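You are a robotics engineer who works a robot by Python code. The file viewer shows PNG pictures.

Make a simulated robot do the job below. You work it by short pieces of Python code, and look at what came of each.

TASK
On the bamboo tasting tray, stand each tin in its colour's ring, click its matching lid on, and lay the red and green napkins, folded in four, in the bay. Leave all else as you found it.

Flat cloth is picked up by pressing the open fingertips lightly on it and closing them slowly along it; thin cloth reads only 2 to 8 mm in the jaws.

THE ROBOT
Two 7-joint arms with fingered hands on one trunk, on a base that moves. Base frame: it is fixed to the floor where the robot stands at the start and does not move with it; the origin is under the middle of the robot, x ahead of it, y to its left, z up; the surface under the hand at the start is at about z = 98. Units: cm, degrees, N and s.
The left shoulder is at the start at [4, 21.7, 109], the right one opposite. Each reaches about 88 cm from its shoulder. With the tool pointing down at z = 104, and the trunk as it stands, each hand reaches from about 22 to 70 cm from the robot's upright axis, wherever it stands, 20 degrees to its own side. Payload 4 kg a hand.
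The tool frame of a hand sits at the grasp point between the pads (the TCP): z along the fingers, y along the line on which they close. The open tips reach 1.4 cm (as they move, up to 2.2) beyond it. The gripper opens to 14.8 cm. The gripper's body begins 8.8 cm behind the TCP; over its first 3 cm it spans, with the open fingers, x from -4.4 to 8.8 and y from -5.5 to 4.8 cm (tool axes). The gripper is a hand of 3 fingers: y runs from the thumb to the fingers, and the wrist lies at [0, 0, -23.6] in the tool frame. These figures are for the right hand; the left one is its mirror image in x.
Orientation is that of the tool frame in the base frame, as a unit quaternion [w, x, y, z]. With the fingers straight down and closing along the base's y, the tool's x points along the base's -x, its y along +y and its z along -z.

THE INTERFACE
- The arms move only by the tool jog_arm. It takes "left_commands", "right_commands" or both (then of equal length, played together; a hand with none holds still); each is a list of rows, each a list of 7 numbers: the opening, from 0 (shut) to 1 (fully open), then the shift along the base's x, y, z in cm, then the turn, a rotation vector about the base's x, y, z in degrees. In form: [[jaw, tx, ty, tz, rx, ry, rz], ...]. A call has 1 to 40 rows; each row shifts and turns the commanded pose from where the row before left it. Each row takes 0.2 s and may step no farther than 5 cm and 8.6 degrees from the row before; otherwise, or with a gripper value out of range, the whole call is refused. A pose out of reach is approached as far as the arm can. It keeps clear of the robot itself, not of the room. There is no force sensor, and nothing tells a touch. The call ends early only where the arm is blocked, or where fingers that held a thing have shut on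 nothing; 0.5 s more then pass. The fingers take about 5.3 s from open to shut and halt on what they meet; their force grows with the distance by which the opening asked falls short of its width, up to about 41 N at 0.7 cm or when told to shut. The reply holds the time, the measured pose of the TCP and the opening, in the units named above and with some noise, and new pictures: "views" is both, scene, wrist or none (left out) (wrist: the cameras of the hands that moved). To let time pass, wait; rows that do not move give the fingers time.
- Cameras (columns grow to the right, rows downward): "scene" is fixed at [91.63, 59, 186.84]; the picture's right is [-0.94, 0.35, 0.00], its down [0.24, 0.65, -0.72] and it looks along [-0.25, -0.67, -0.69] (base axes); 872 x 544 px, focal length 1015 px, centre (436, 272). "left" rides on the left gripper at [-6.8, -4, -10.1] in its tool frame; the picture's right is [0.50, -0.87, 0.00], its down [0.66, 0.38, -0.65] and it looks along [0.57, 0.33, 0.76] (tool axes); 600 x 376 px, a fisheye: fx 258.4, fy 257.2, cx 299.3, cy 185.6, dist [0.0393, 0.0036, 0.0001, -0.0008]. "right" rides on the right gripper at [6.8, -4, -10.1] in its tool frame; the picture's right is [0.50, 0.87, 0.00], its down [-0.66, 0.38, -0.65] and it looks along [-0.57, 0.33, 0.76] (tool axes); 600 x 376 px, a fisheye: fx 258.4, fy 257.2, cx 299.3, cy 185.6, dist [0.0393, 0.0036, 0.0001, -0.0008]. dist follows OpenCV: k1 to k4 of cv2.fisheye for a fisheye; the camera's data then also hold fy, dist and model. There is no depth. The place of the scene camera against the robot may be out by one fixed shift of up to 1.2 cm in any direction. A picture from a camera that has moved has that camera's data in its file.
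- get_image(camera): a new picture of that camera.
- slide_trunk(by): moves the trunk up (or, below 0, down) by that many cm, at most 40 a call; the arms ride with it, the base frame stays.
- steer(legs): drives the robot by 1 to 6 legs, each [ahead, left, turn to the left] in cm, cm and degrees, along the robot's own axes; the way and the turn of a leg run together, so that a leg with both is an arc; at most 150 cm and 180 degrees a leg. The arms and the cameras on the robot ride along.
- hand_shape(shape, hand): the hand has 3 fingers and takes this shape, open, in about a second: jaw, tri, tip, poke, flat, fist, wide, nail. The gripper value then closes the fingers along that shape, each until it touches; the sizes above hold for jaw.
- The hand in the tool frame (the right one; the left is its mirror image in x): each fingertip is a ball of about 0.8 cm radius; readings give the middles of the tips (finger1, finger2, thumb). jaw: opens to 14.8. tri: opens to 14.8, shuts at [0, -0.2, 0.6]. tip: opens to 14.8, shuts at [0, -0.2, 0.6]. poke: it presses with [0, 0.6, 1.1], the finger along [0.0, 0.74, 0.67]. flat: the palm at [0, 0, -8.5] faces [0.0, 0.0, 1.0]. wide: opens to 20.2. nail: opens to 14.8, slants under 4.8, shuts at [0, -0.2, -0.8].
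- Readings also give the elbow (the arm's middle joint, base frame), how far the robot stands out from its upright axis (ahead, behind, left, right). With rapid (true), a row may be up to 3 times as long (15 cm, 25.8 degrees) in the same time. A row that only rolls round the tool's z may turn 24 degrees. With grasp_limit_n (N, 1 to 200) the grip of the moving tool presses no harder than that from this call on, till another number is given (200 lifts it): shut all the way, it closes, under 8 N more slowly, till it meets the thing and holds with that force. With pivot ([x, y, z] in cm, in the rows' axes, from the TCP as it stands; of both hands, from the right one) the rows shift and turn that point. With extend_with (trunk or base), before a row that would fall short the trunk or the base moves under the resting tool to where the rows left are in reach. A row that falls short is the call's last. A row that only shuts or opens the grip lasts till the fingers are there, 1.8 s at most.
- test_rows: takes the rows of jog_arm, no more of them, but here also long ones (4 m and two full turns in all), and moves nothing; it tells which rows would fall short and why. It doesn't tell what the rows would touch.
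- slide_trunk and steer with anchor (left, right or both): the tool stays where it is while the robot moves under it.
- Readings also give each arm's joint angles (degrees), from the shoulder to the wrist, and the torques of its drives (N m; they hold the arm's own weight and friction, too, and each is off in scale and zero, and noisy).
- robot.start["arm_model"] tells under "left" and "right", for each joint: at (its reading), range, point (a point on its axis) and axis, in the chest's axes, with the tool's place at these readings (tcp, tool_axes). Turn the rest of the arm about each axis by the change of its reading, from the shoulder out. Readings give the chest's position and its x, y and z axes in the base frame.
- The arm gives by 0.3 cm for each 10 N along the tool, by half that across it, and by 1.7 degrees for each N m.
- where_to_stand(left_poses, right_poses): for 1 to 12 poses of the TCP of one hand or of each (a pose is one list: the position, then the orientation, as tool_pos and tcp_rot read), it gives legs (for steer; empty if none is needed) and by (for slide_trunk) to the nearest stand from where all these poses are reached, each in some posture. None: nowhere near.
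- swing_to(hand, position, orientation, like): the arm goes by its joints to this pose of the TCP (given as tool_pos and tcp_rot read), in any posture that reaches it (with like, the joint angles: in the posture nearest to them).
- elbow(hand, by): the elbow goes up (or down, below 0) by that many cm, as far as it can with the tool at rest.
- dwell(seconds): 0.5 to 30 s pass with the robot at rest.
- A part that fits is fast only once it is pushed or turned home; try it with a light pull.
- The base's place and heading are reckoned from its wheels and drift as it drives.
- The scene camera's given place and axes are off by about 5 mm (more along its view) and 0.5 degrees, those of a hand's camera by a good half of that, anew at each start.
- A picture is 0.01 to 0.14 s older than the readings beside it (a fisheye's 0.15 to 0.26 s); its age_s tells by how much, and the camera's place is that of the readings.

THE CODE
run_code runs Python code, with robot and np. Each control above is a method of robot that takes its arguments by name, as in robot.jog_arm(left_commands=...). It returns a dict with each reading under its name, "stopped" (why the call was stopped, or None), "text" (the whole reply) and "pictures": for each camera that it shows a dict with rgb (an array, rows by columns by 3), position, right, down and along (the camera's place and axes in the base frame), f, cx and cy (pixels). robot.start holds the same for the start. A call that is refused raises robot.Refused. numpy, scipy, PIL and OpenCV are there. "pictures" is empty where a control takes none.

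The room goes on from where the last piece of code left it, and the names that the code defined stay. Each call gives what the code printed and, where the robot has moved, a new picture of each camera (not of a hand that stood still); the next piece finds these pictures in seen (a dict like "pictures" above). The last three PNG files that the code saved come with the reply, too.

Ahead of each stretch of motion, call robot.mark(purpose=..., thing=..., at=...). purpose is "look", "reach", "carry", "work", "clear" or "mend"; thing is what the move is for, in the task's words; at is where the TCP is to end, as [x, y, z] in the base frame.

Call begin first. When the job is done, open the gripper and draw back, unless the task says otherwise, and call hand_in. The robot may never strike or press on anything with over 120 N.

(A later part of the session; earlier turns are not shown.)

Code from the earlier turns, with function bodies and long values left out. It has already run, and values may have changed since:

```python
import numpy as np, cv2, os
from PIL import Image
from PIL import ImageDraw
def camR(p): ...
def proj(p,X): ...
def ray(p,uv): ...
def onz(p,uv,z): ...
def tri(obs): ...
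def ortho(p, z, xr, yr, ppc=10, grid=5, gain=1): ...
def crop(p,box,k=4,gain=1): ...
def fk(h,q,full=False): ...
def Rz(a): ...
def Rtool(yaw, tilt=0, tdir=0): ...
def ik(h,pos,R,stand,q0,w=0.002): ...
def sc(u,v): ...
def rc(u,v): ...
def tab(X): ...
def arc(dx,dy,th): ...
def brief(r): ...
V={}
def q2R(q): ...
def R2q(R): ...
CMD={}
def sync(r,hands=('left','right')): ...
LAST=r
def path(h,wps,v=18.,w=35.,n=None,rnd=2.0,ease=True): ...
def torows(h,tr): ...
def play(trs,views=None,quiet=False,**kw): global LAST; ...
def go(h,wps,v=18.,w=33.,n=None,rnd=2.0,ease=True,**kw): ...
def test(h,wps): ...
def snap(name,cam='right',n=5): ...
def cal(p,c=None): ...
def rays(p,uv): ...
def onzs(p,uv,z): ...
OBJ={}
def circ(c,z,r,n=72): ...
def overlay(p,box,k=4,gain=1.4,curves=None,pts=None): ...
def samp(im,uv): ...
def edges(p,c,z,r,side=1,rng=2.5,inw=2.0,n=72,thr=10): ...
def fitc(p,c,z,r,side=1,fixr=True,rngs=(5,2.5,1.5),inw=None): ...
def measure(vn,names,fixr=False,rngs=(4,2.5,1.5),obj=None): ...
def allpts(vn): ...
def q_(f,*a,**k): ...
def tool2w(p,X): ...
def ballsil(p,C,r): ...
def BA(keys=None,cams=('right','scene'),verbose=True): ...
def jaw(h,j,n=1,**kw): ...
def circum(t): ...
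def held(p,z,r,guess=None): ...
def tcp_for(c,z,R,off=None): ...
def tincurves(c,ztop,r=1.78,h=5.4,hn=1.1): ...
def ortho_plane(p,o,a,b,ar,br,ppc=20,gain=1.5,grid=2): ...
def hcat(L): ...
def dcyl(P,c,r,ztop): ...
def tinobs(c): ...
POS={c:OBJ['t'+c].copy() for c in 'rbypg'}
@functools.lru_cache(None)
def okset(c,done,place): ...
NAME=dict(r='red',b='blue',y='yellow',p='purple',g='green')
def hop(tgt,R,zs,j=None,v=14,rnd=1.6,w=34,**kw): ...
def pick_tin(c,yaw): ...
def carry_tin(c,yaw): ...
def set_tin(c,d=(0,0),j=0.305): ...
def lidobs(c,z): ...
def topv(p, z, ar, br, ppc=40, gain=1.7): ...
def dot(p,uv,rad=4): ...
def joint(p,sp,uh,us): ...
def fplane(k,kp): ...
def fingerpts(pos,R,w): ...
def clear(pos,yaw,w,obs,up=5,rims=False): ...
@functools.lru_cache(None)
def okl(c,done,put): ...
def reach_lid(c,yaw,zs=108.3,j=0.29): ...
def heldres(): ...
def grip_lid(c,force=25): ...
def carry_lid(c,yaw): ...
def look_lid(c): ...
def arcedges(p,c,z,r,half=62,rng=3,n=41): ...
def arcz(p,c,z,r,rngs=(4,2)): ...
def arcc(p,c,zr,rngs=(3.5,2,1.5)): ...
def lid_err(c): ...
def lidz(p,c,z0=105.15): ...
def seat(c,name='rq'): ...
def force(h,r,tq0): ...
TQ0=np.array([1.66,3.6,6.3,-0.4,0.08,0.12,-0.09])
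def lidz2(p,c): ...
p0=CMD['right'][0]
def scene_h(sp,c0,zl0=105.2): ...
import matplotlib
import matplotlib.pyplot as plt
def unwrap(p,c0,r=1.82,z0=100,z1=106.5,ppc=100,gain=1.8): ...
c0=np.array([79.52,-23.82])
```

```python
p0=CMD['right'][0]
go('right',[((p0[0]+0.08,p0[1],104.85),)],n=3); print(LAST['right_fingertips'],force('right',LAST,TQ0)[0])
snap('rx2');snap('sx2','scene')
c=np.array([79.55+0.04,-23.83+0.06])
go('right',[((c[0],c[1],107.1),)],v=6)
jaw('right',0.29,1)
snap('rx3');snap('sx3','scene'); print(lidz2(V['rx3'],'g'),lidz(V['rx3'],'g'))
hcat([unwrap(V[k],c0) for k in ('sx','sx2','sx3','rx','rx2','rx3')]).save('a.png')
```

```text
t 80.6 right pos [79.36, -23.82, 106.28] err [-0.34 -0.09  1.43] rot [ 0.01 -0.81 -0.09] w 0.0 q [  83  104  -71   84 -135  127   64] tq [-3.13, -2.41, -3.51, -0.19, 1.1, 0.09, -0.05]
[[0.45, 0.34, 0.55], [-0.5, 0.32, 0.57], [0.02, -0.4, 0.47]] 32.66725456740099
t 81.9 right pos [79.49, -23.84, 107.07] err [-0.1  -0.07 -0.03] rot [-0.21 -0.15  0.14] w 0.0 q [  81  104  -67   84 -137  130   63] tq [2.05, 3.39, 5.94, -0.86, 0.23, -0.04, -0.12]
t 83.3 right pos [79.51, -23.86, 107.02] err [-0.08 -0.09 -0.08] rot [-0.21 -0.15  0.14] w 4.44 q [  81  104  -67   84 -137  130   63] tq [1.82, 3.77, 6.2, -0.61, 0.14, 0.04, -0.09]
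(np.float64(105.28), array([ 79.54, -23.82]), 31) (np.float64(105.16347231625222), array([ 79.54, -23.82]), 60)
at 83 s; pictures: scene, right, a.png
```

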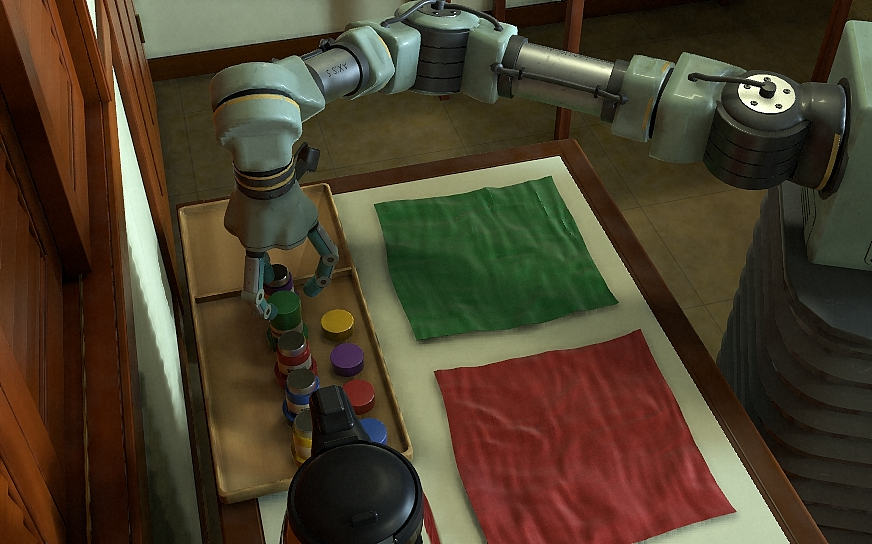

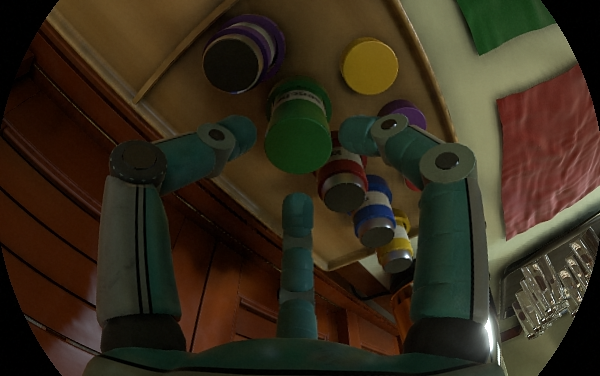

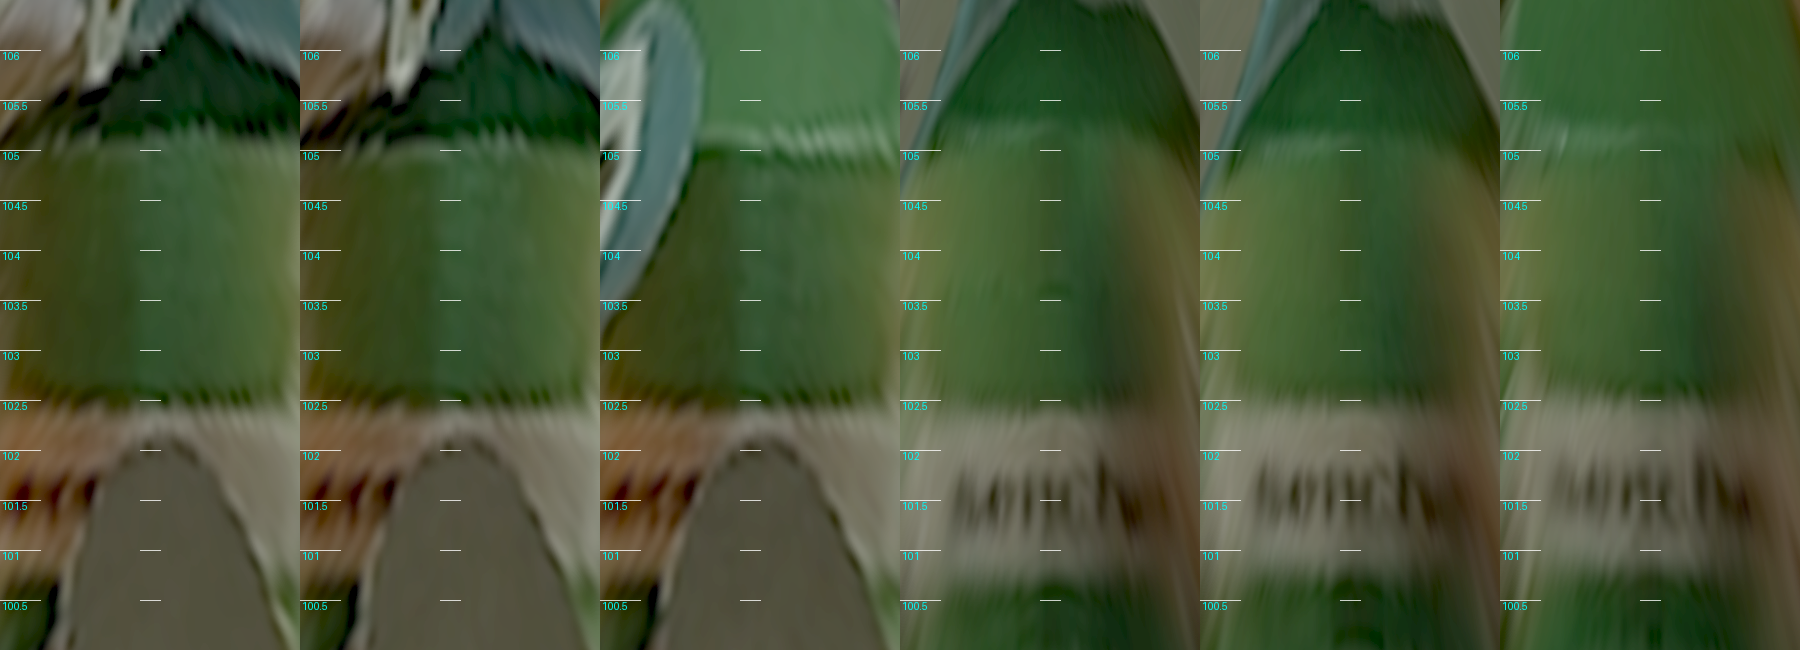

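```python
def labelz(p,c):
    # height of the label's edges with the tin on the grip axis
    ax=(p['tp']+p['tR']@np.r_[circum(p['tips']),0])[:2]
    return ax
def pull(c,cen):
    robot.mark(purpose='work',thing=NAME[c]+' lid',at=[cen[0],cen[1],105.6])
    go('right',[((cen[0],cen[1],105.15),)],v=6)
    jaw('right',0.0,1,grasp_limit_n=15)
    a=snap('ru'+c);sa=snap('su'+c,'scene')
    p0=CMD['right'][0]
    go('right',[((p0[0],p0[1],p0[2]+0.6),)],n=2)
    b=snap('rv'+c);sb=snap('sv'+c,'scene')
    u,v=proj(cal(sa),np.r_[POS[c],103]).astype(int)
    hcat([crop(a,(255,70,345,205),5,1.8),crop(b,(255,70,345,205),5,1.8),crop(sa,(u-28,v-42,u+28,v+42),8,1.5),crop(sb,(u-28,v-42,u+28,v+42),8,1.5)]).save('a.png')
pull('g',np.array([79.54+0.08,-23.82+0.0]))
```

```text
t 84.4 right pos [79.56, -23.9, 105.13] err [-0.06 -0.08 -0.02] rot [-0.21 -0.15  0.14] w 4.3 q [  83  105  -72   85 -133  125   66] tq [2.37, 3.45, 6.06, -0.86, 0.19, -0.04, -0.05]
t 85.7 right pos [79.57, -23.9, 105.1] err [-0.05 -0.08 -0.05] rot [-0.21 -0.15  0.14] w 3.29 q [  83  105  -72   85 -133  125   66] tq [2.14, 3.55, 6.49, -0.36, 0.09, 0.08, -0.09]
t 86.5 right pos [79.55, -23.91, 105.64] err [-0.07 -0.09 -0.11] rot [-0.21 -0.15  0.14] w 3.29 q [  82  104  -71   85 -134  126   65] tq [1.46, 2.89, 6.58, -0.81, 0.01, 0.15, -0.16]
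at 86 s; pictures: scene, right, a.png
```

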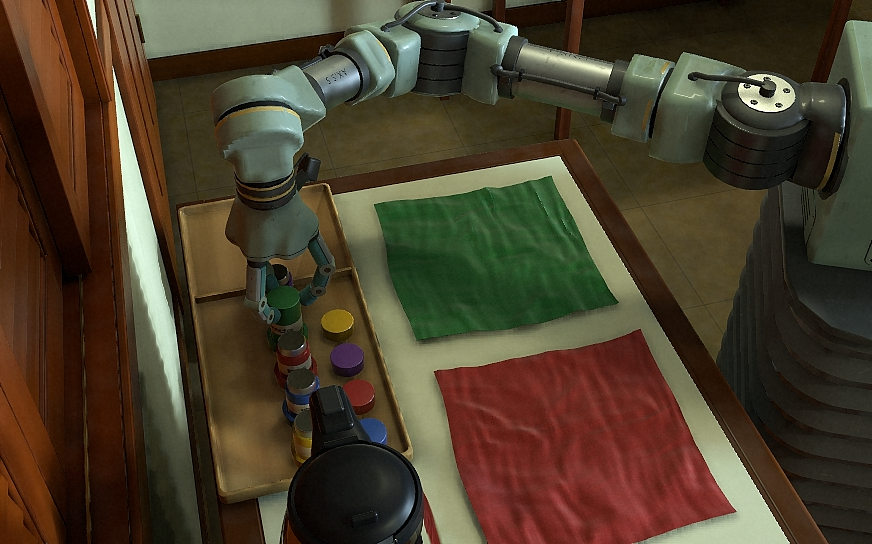

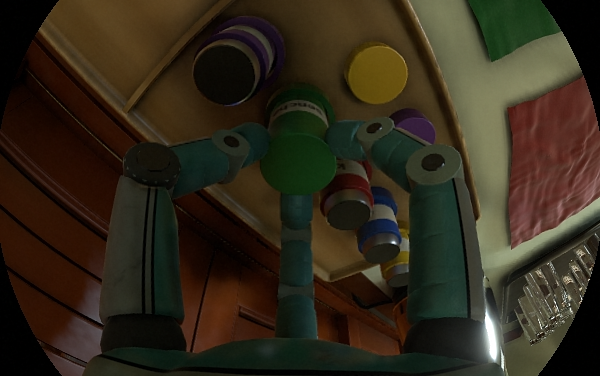

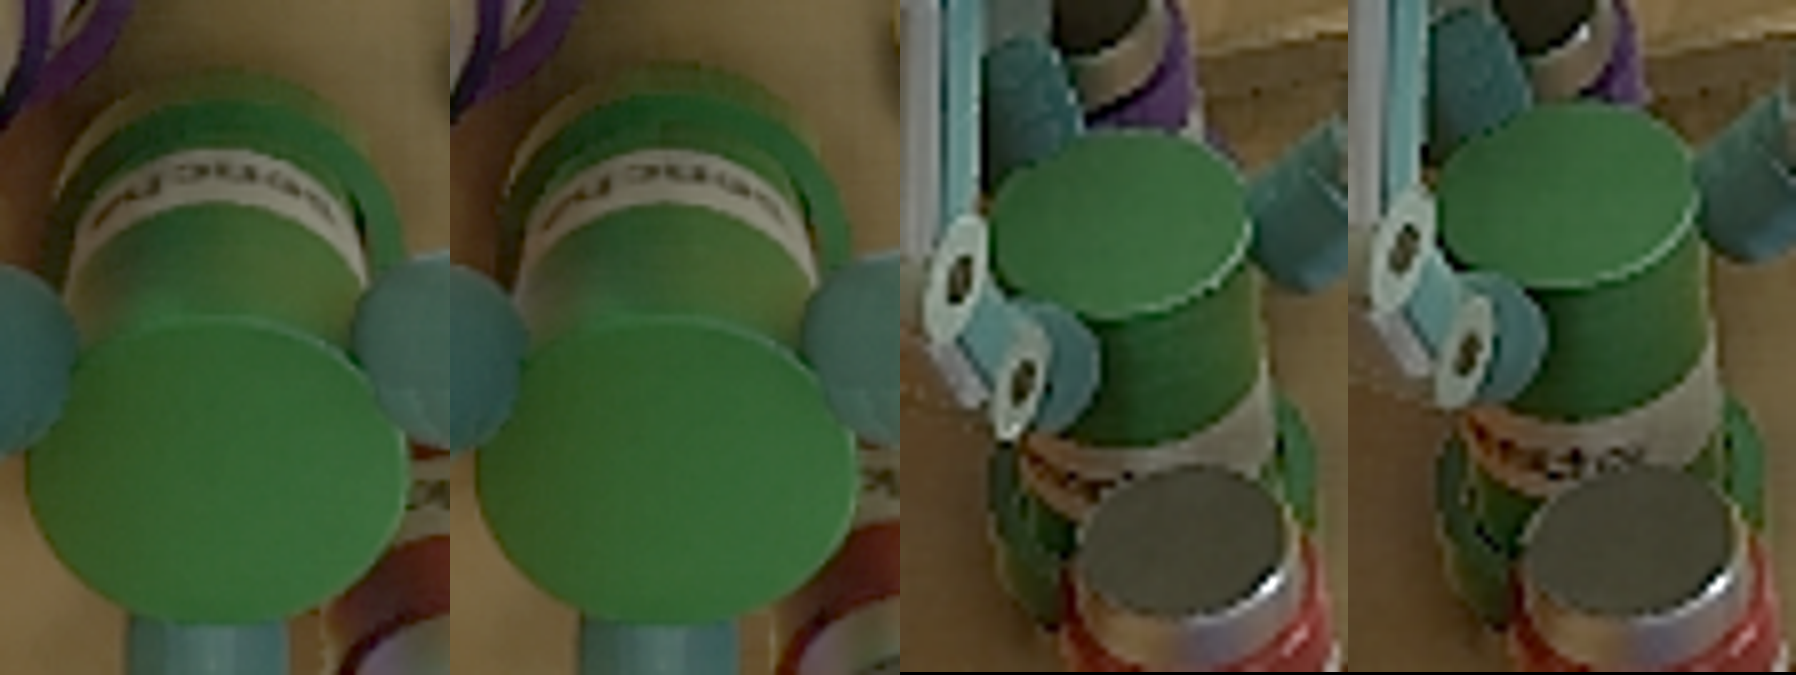

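```python
def unpull(c):
    p0=CMD['right'][0]
    go('right',[((p0[0],p0[1],p0[2]-0.62),)],n=2)
    robot.mark(purpose='clear',thing=NAME[c]+' tin',at=[p0[0],p0[1],108])
    jaw('right',0.29,1)
    p=snap('rw'+c); print('final',lidz(p,c))
unpull('g')
yy=np.arange(-13,9,3); print(yy)
obs=[o for k in POS for o in tinobs(POS[k])]+lidobs(POS['g'],105.15)+[o for k in 'prb' for o in lidobs(OBJ['l'+k],100.45)]
print([round(clear(np.r_[OBJ['ly'],100.55],y,4.2,obs,5,True),2) for y in yy])
reach_lid('y',-3,zs=108.6)
grip_lid('y',20)
carry_lid('y',22); d=lid_err('y'); print(d)
```

```text
t 87.3 right pos [79.53, -23.92, 105.06] err [-0.09 -0.1  -0.07] rot [-0.21 -0.15  0.14] w 3.29 q [  82  105  -72   85 -133  125   66] tq [2.23, 3.78, 6.21, -0.45, 0.21, -0.03, -0.06]
t 88.5 right pos [79.52, -23.93, 105.07] err [-0.1  -0.11 -0.06] rot [-0.21 -0.15  0.14] w 4.17 q [  82  105  -72   85 -133  125   66] tq [1.98, 2.96, 6.45, -0.56, 0.13, 0.05, -0.1]
final (np.float64(105.16020549249288), array([ 79.52, -23.89]), 55)
[-13 -10  -7  -4  -1   2   5   8]
[np.float64(-0.68), np.float64(-0.4), np.float64(-0.12), np.float64(0.15), np.float64(0.12), np.float64(0.04), np.float64(-0.0), np.float64(0.0)]
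t 90.5 right pos [73.67, -23.13, 102.27] err [-0.14 -0.06 -0.09] rot [ 0.11 -0.   -0.09] w 4.2 q [  93  112  -84  102 -132  122   98] tq [0.7, -0.41, 6.25, -0.46, 0.22, -0.01, -0.07]
lid [ 73.63 -23.14] r 1.7916971334503973 66 fixed r [ 73.57 -23.13] axis [ 73.63 -23.11 101.72] tcp [ 73.67 -23.13 102.27]
shift [-0.1  0. ]
t 91.6 right pos [73.65, -23.12, 100.53] err [-0.06 -0.05 -0.08] rot [ 0.11 -0.   -0.09] w 3.88 q [  95  112  -88  102 -131  119   99] tq [0.29, -1.19, 6.18, -0.63, 0.17, 0.23, -0.14]
t 92.7 right pos [73.63, -23.13, 100.5] err [-0.08 -0.06 -0.11] rot [ 0.11 -0.   -0.09] w 3.36 q [  95  112  -88  102 -131  119   99] tq [0.43, -1.1, 6.7, -0.25, 0.11, 0.12, -0.1]
held [ 73.69 -23.12] circ [ 73.66 -23.13  99.95] [[1.97, 1.25, 0.59], [-2.02, 1.26, 0.51], [0.06, -2.35, 0.42]]
t 95.6 right pos [81.56, -7.46, 106.67] err [-0.03 -0.07 -0.14] rot [-0.11 -0.02 -0.1 ] w 3.36 q [  77   83  -58   81 -147  138   69] tq [8.45, 5.53, 5.69, 0.31, 0.15, 0.06, -0.06]
lid [81.52 -7.52] free r 1.8370818755072877 axis [ 81.51  -7.44 106.12] tin [81.58 -7.4 ] seen (array([81.56, -7.27]), 14)
lid top [81.52 -7.52] lid foot (array([81.5 , -7.55]), 32, np.float64(0.01075474360057338)) tin (array([81.54, -7.45]), 79, np.float64(0.008548716351280516)) [array([81.53, -7.44]), array([81.54, -7.44]), array([81.55, -7.46])]
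[0.03 0.09]
at 96 s; pictures: scene, right, b.png, a.png
```

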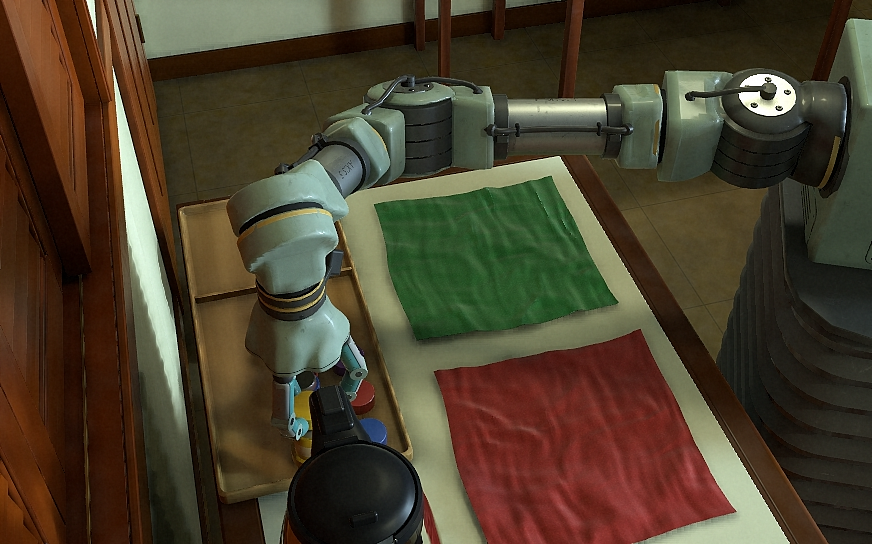

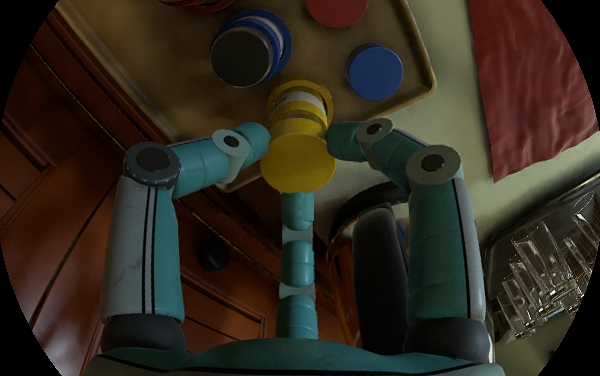

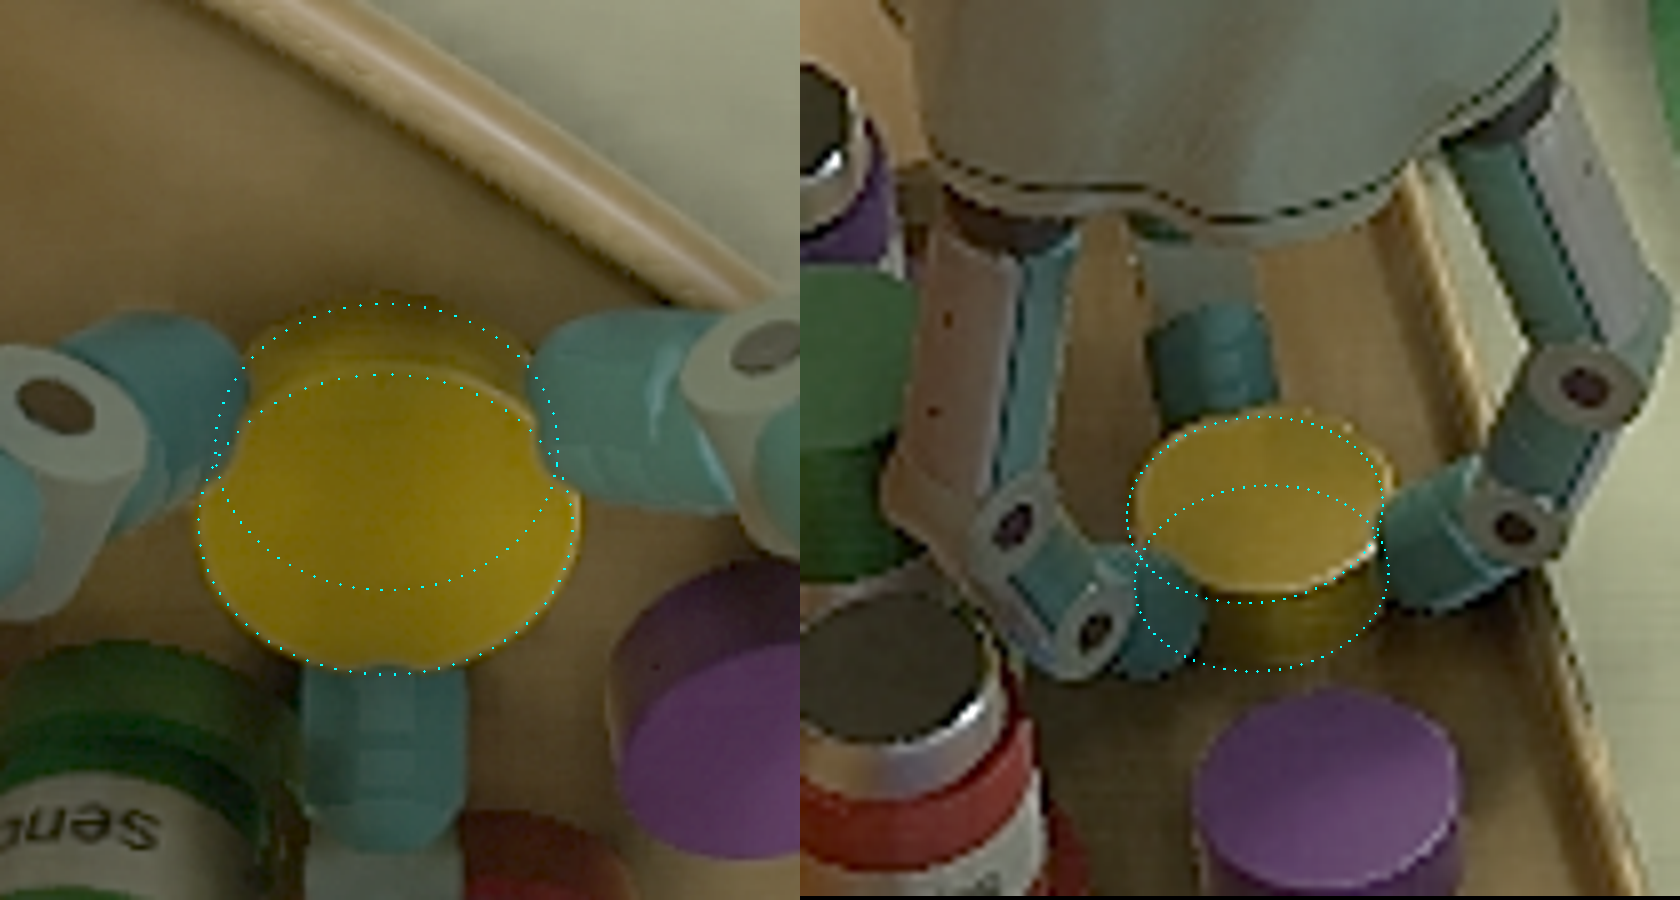

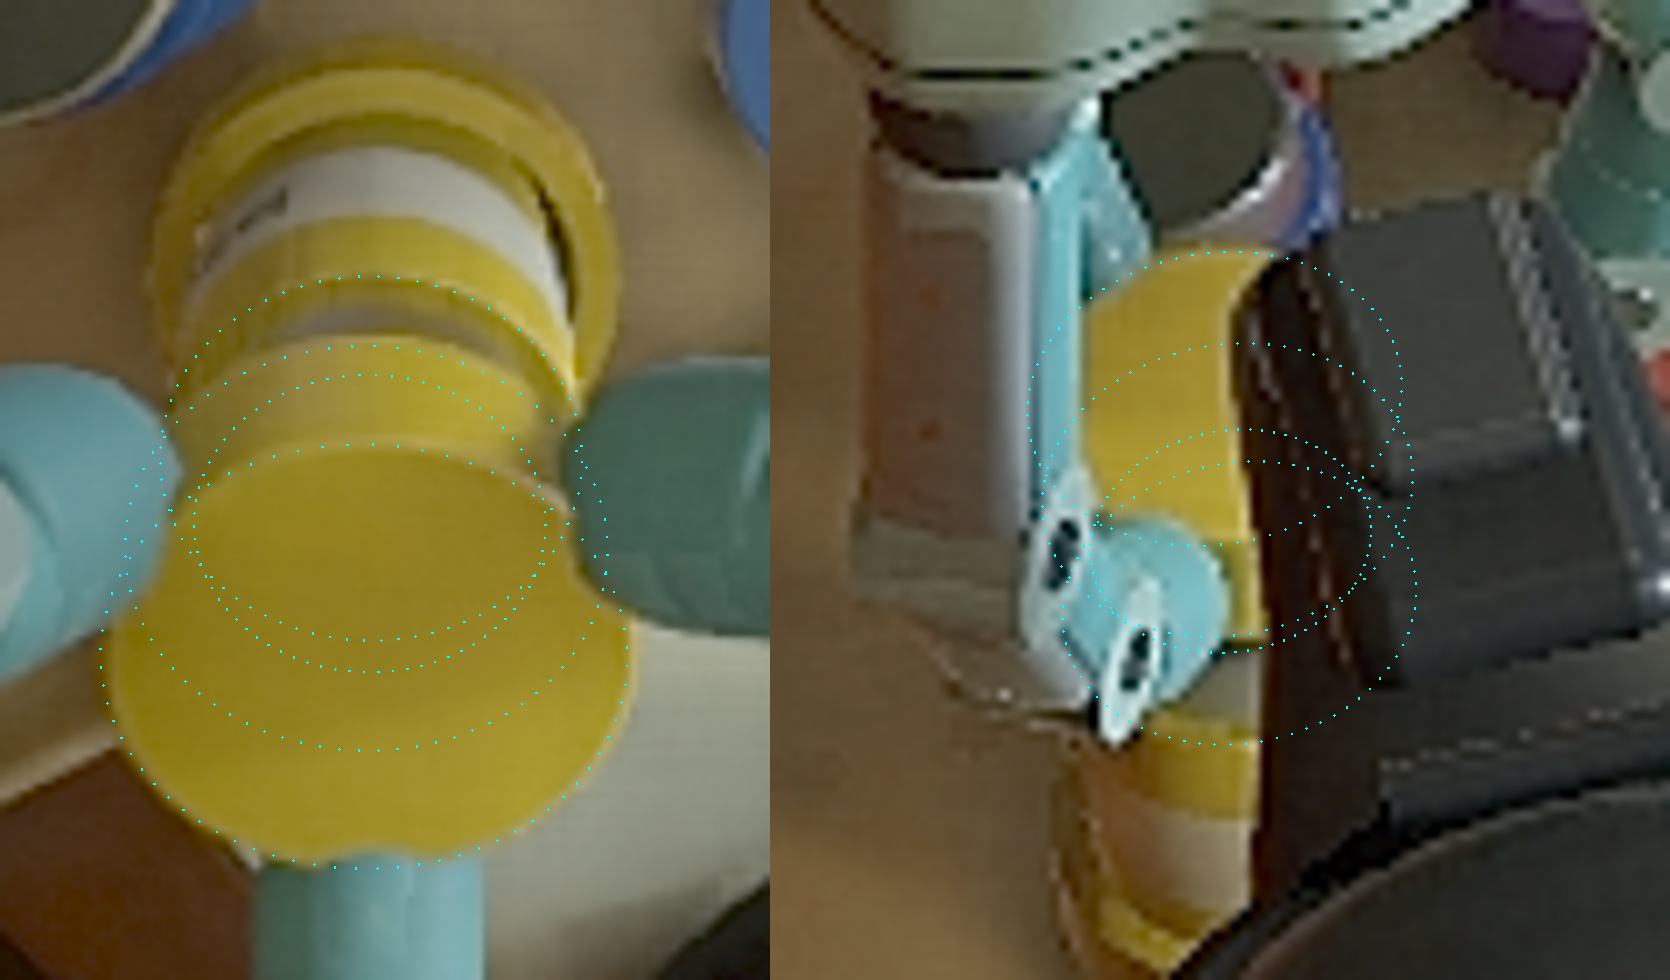

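```python
def seat_press(c,d,zpress=104.7):
    p0=CMD['right'][0]; x,y=p0[0]+d[0],p0[1]+d[1]
    robot.mark(purpose='carry',thing=NAME[c]+' lid',at=[x,y,105.15])
    go('right',[((x,y,p0[2]-0.35),),((x,y,105.15),)],v=3.5,rnd=0.2)
    jaw('right',0.28,1)
    p=snap('rq'+c); z0,t,n=lidz(p,c); print('seated at',z0,t,n); POS[c]=t
    assert z0<105.5
    e=p['tp'][:2]-np.array([x,y]); x,y=t-e
    robot.mark(purpose='work',thing=NAME[c]+' lid',at=[x,y,106.3])
    go('right',[((x,y,107.1),)],v=7)
    p=snap('rt'+c); tq=np.array(LAST['right_joint torques']); z1=lidz(p,c); print('before',z1,lidz2(p,c))
    jaw('right',0.0,1,grasp_limit_n=200); tq=(tq+np.array(LAST['right_joint torques']))/2
    go('right',[((x,y,106.5),),((x+0.12,y,zpress),)],v=3,rnd=0.1); print('force',force('right',LAST,tq)[0])
    p=snap('rx'+c); print('pressed',lidz2(p,c))
    go('right',[((x,y,107.0),)],v=6)
    jaw('right',0.28,1)
    p=snap('ry'+c); z2,t,n=lidz(p,c); print('after',z2,t,n,lidz2(p,c)); POS[c]=t
    hcat([unwrap(V[k+c],t) for k in ('rq','rt','rx','ry')]).save('b.png')
    return t-(p['tp'][:2]-np.array([x,y]))
cen=seat_press('y',d)
pull('y',cen)
```

```text
t 97.0 right pos [81.48, -7.36, 105.19] err [-0.14 -0.06  0.04] rot [ 0.02 -0.11 -0.1 ] w 3.36 q [  73   84  -57   82 -143  133   72] tq [6.5, 6.01, 5.03, -0.51, 0.12, 0.08, -0.13]
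t 98.3 right pos [81.58, -7.42, 105.08] err [-0.04 -0.12 -0.07] rot [-0.11 -0.02 -0.1 ] w 4.13 q [  73   84  -58   82 -143  133   72] tq [8.27, 5.63, 6.04, -0.27, 0.08, 0.08, -0.12]
seated at 105.21524762189287 [81.46 -7.39] 71
t 99.1 right pos [81.46, -7.37, 107.01] err [-0.05 -0.1  -0.09] rot [-0.09 -0.13 -0.1 ] w 4.2 q [  77   83  -58   81 -148  139   68] tq [8.34, 4.45, 5.68, -0.32, 0.03, 0.17, -0.16]
before (np.float64(105.34440250318761), array([81.54, -7.38]), 72) (np.float64(105.35), array([81.54, -7.38]), 36)
t 101.3 right pos [81.42, -7.36, 107.04] err [-0.09 -0.09 -0.06] rot [-0.11 -0.02 -0.1 ] w 0.0 q [  77   83  -58   81 -148  139   68] tq [7.91, 4.66, 5.98, -0.01, 0.12, 0.05, -0.11]
t 102.8 right pos [81.19, -7.31, 106.24] err [-0.44 -0.04  1.54] rot [ 0.47 -0.61 -0.32] w 0.0 q [  74   84  -57   81 -144  134   71] tq [-2.44, 0.23, -3.09, -1.3, 0.01, -0.34, -0.08]
force 31.610491492372393
pressed (np.float64(105.14), array([81.46, -7.4 ]), 36)
t 104.0 right pos [81.38, -7.3, 106.95] err [-0.13 -0.03 -0.05] rot [-0.11 -0.02 -0.1 ] w 0.0 q [  77   83  -58   81 -148  139   68] tq [8.18, 5.23, 6.05, 0.12, 0.12, 0.04, -0.07]
t 105.4 right pos [81.45, -7.33, 106.96] err [-0.06 -0.06 -0.04] rot [-0.11 -0.02 -0.1 ] w 4.3 q [  77   83  -58   81 -148  139   68] tq [7.77, 5.09, 5.97, 0.09, 0.12, 0.06, -0.11]
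after 105.1248276936639 [81.48 -7.4 ] 67 (np.float64(105.23), array([81.48, -7.4 ]), 38)
t 106.5 right pos [81.49, -7.41, 105.08] err [-0.05 -0.06 -0.07] rot [-0.11 -0.02 -0.1 ] w 4.23 q [  72   84  -57   82 -143  133   73] tq [7.44, 6.94, 6.5, 0.29, 0.24, -0.03, -0.04]
t 107.8 right pos [81.48, -7.42, 105.07] err [-0.06 -0.07 -0.08] rot [-0.11 -0.02 -0.1 ] w 3.36 q [  72   84  -57   82 -143  133   73] tq [7.99, 6.6, 6.05, -0.07, 0.12, 0.1, -0.09]
t 108.7 right pos [81.47, -7.42, 105.63] err [-0.07 -0.07 -0.12] rot [-0.09 -0.13 -0.1 ] w 3.33 q [  74   84  -57   82 -144  134   71] tq [8.38, 5.59, 5.93, -0.42, 0.06, 0.14, -0.12]
at 109 s; pictures: scene, right, b.png, a.png
```

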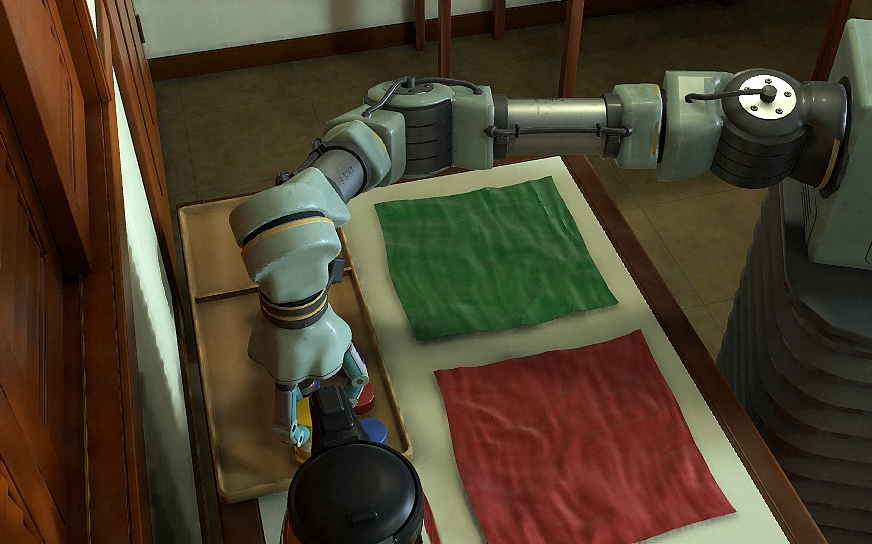

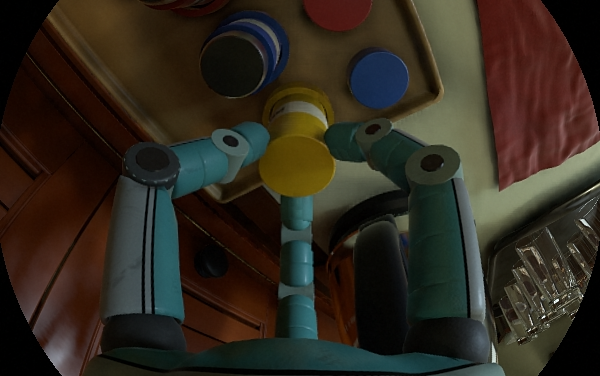

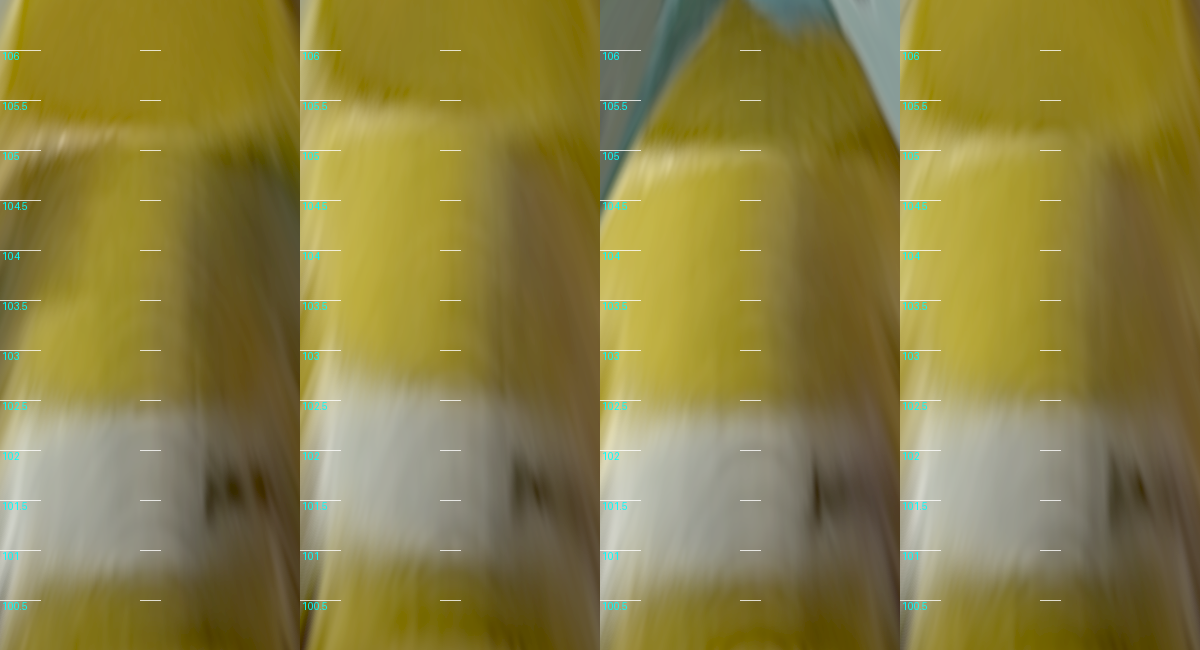

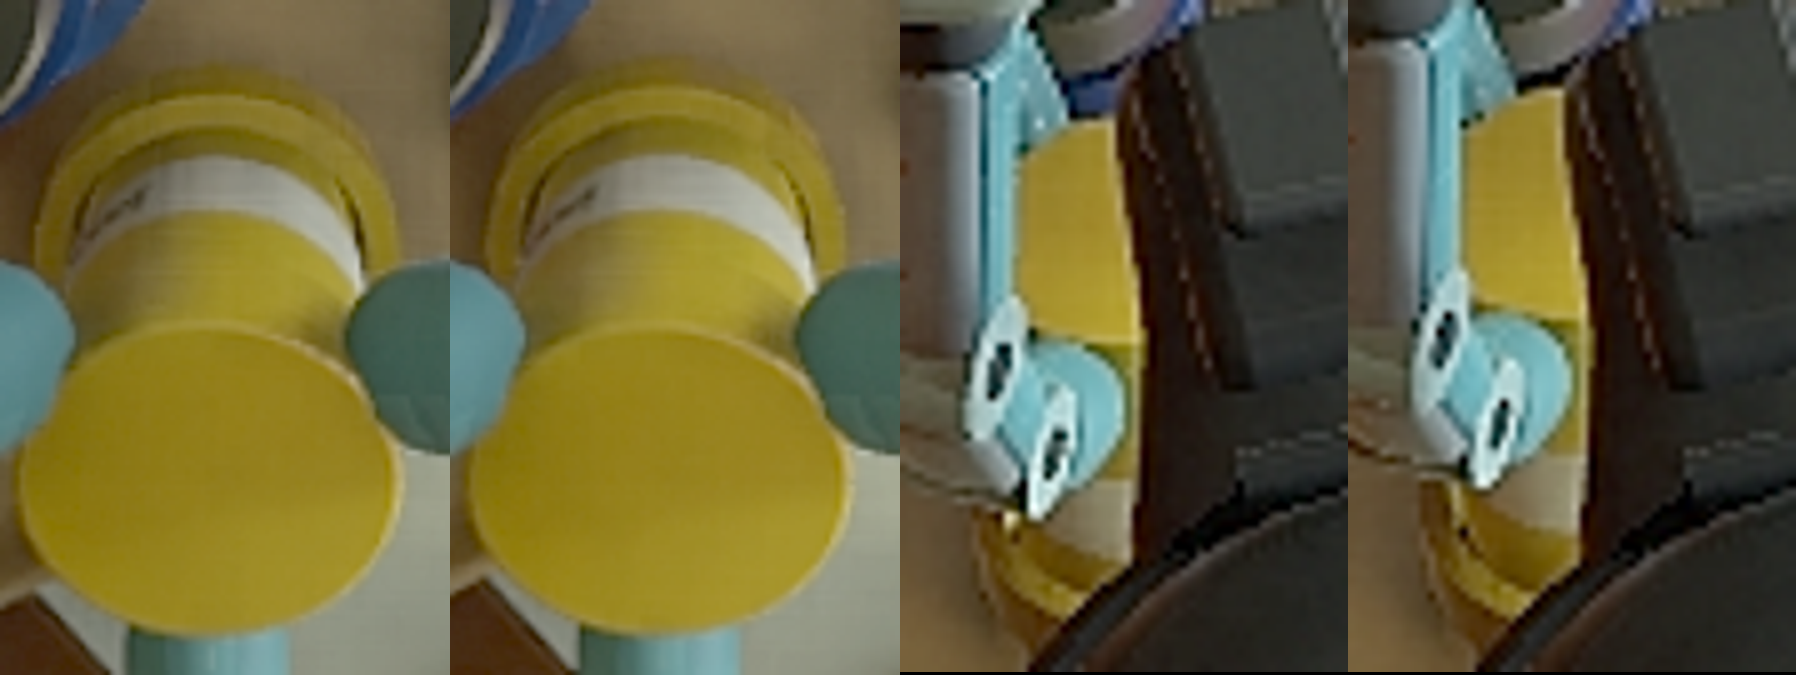

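```python
unpull('y')
def scan(c,on,rest,yy=np.arange(-13,9,3)):
    obs=[o for k in POS for o in tinobs(POS[k])]+[o for k in on for o in lidobs(POS[k],105.15)]+[o for k in rest for o in lidobs(OBJ['l'+k],100.45)]
    print(c,yy,np.array([clear(np.r_[OBJ['l'+c],100.55],y,4.2,obs,5,True) for y in yy]))
scan('p','gy','rb');scan('r','gyp','b');scan('b','gypr','')
reach_lid('p',-5,zs=108.6)
grip_lid('p',20)
carry_lid('p',-5); d=lid_err('p'); print(d)
```

```text
t 109.6 right pos [81.51, -7.41, 105.06] err [-0.03 -0.06 -0.07] rot [-0.11 -0.02 -0.1 ] w 3.33 q [  72   84  -57   82 -143  133   73] tq [7.33, 6.16, 6.44, -0.41, 0.23, 0.0, -0.08]
t 110.8 right pos [81.52, -7.41, 105.06] err [-0.02 -0.06 -0.07] rot [-0.11 -0.02 -0.1 ] w 4.27 q [  72   84  -57   82 -143  133   72] tq [7.87, 6.15, 6.08, -0.12, 0.13, 0.07, -0.08]
final (np.float64(105.13697626104683), array([81.56, -7.36]), 71)
p [-13 -10  -7  -4  -1   2   5   8] [-0.3  -0.04  0.22  0.15  0.09  0.   -0.04 -0.04]
r [-13 -10  -7  -4  -1   2   5   8] [-0.33 -0.07  0.02 -0.15 -0.29 -0.38 -0.43 -0.43]
b [-13 -10  -7  -4  -1   2   5   8] [-0.48 -0.2   0.08  0.06  0.   -0.05 -0.1  -0.13]
t 113.3 right pos [74.35, -17.72, 102.29] err [-0.11 -0.12 -0.07] rot [0.01 0.23 0.19] w 4.3 q [  88  105  -81  102 -128  119  108] tq [2.49, 0.63, 6.38, -0.99, 0.15, 0.0, -0.13]
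lid [ 74.43 -17.64] r 1.900493608274272 58 fixed r [ 74.51 -17.6 ] axis [ 74.41 -17.69 101.74] tcp [ 74.35 -17.72 102.29]
shift [0.16 0.12]
t 114.3 right pos [74.55, -17.57, 100.52] err [-0.07 -0.09 -0.09] rot [-0.1   0.23  0.19] w 3.95 q [  88  105  -84  102 -127  115  110] tq [2.63, 0.73, 6.29, -1.0, 0.23, 0.0, -0.05]
t 115.2 right pos [74.56, -17.57, 100.51] err [-0.06 -0.09 -0.1 ] rot [0.01 0.23 0.19] w 3.33 q [  88  105  -84  102 -127  115  110] tq [2.19, 1.09, 6.61, -0.43, 0.13, 0.1, -0.07]
held [ 74.56 -17.48] circ [ 74.66 -17.53  99.96] [[2.02, 1.11, 0.52], [-2.16, 1.2, 0.48], [-0.03, -2.31, 0.57]]
t 117.7 right pos [78.88, -29.46, 106.73] err [-0.12 -0.11 -0.08] rot [-0.12 -0.11  0.19] w 3.36 q [  81  110  -70   82 -135  128   78] tq [0.67, 4.27, 6.07, -0.49, 0.22, -0.01, -0.04]
lid [ 78.94 -29.37] free r 1.8204647848797617 axis [ 78.94 -29.39 106.18] tin [ 78.93 -29.3 ] seen None
lid top [ 78.94 -29.36] lid foot (array([ 78.88, -29.42]), 33, np.float64(0.013321117547745231)) tin (array([ 78.81, -29.36]), 114, np.float64(0.00942749450000857)) [array([ 78.83, -29.38]), array([ 78.82, -29.36]), array([ 78.8 , -29.36])]
[-0.1   0.03]
at 118 s; pictures: scene, right, b.png, a.png
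```

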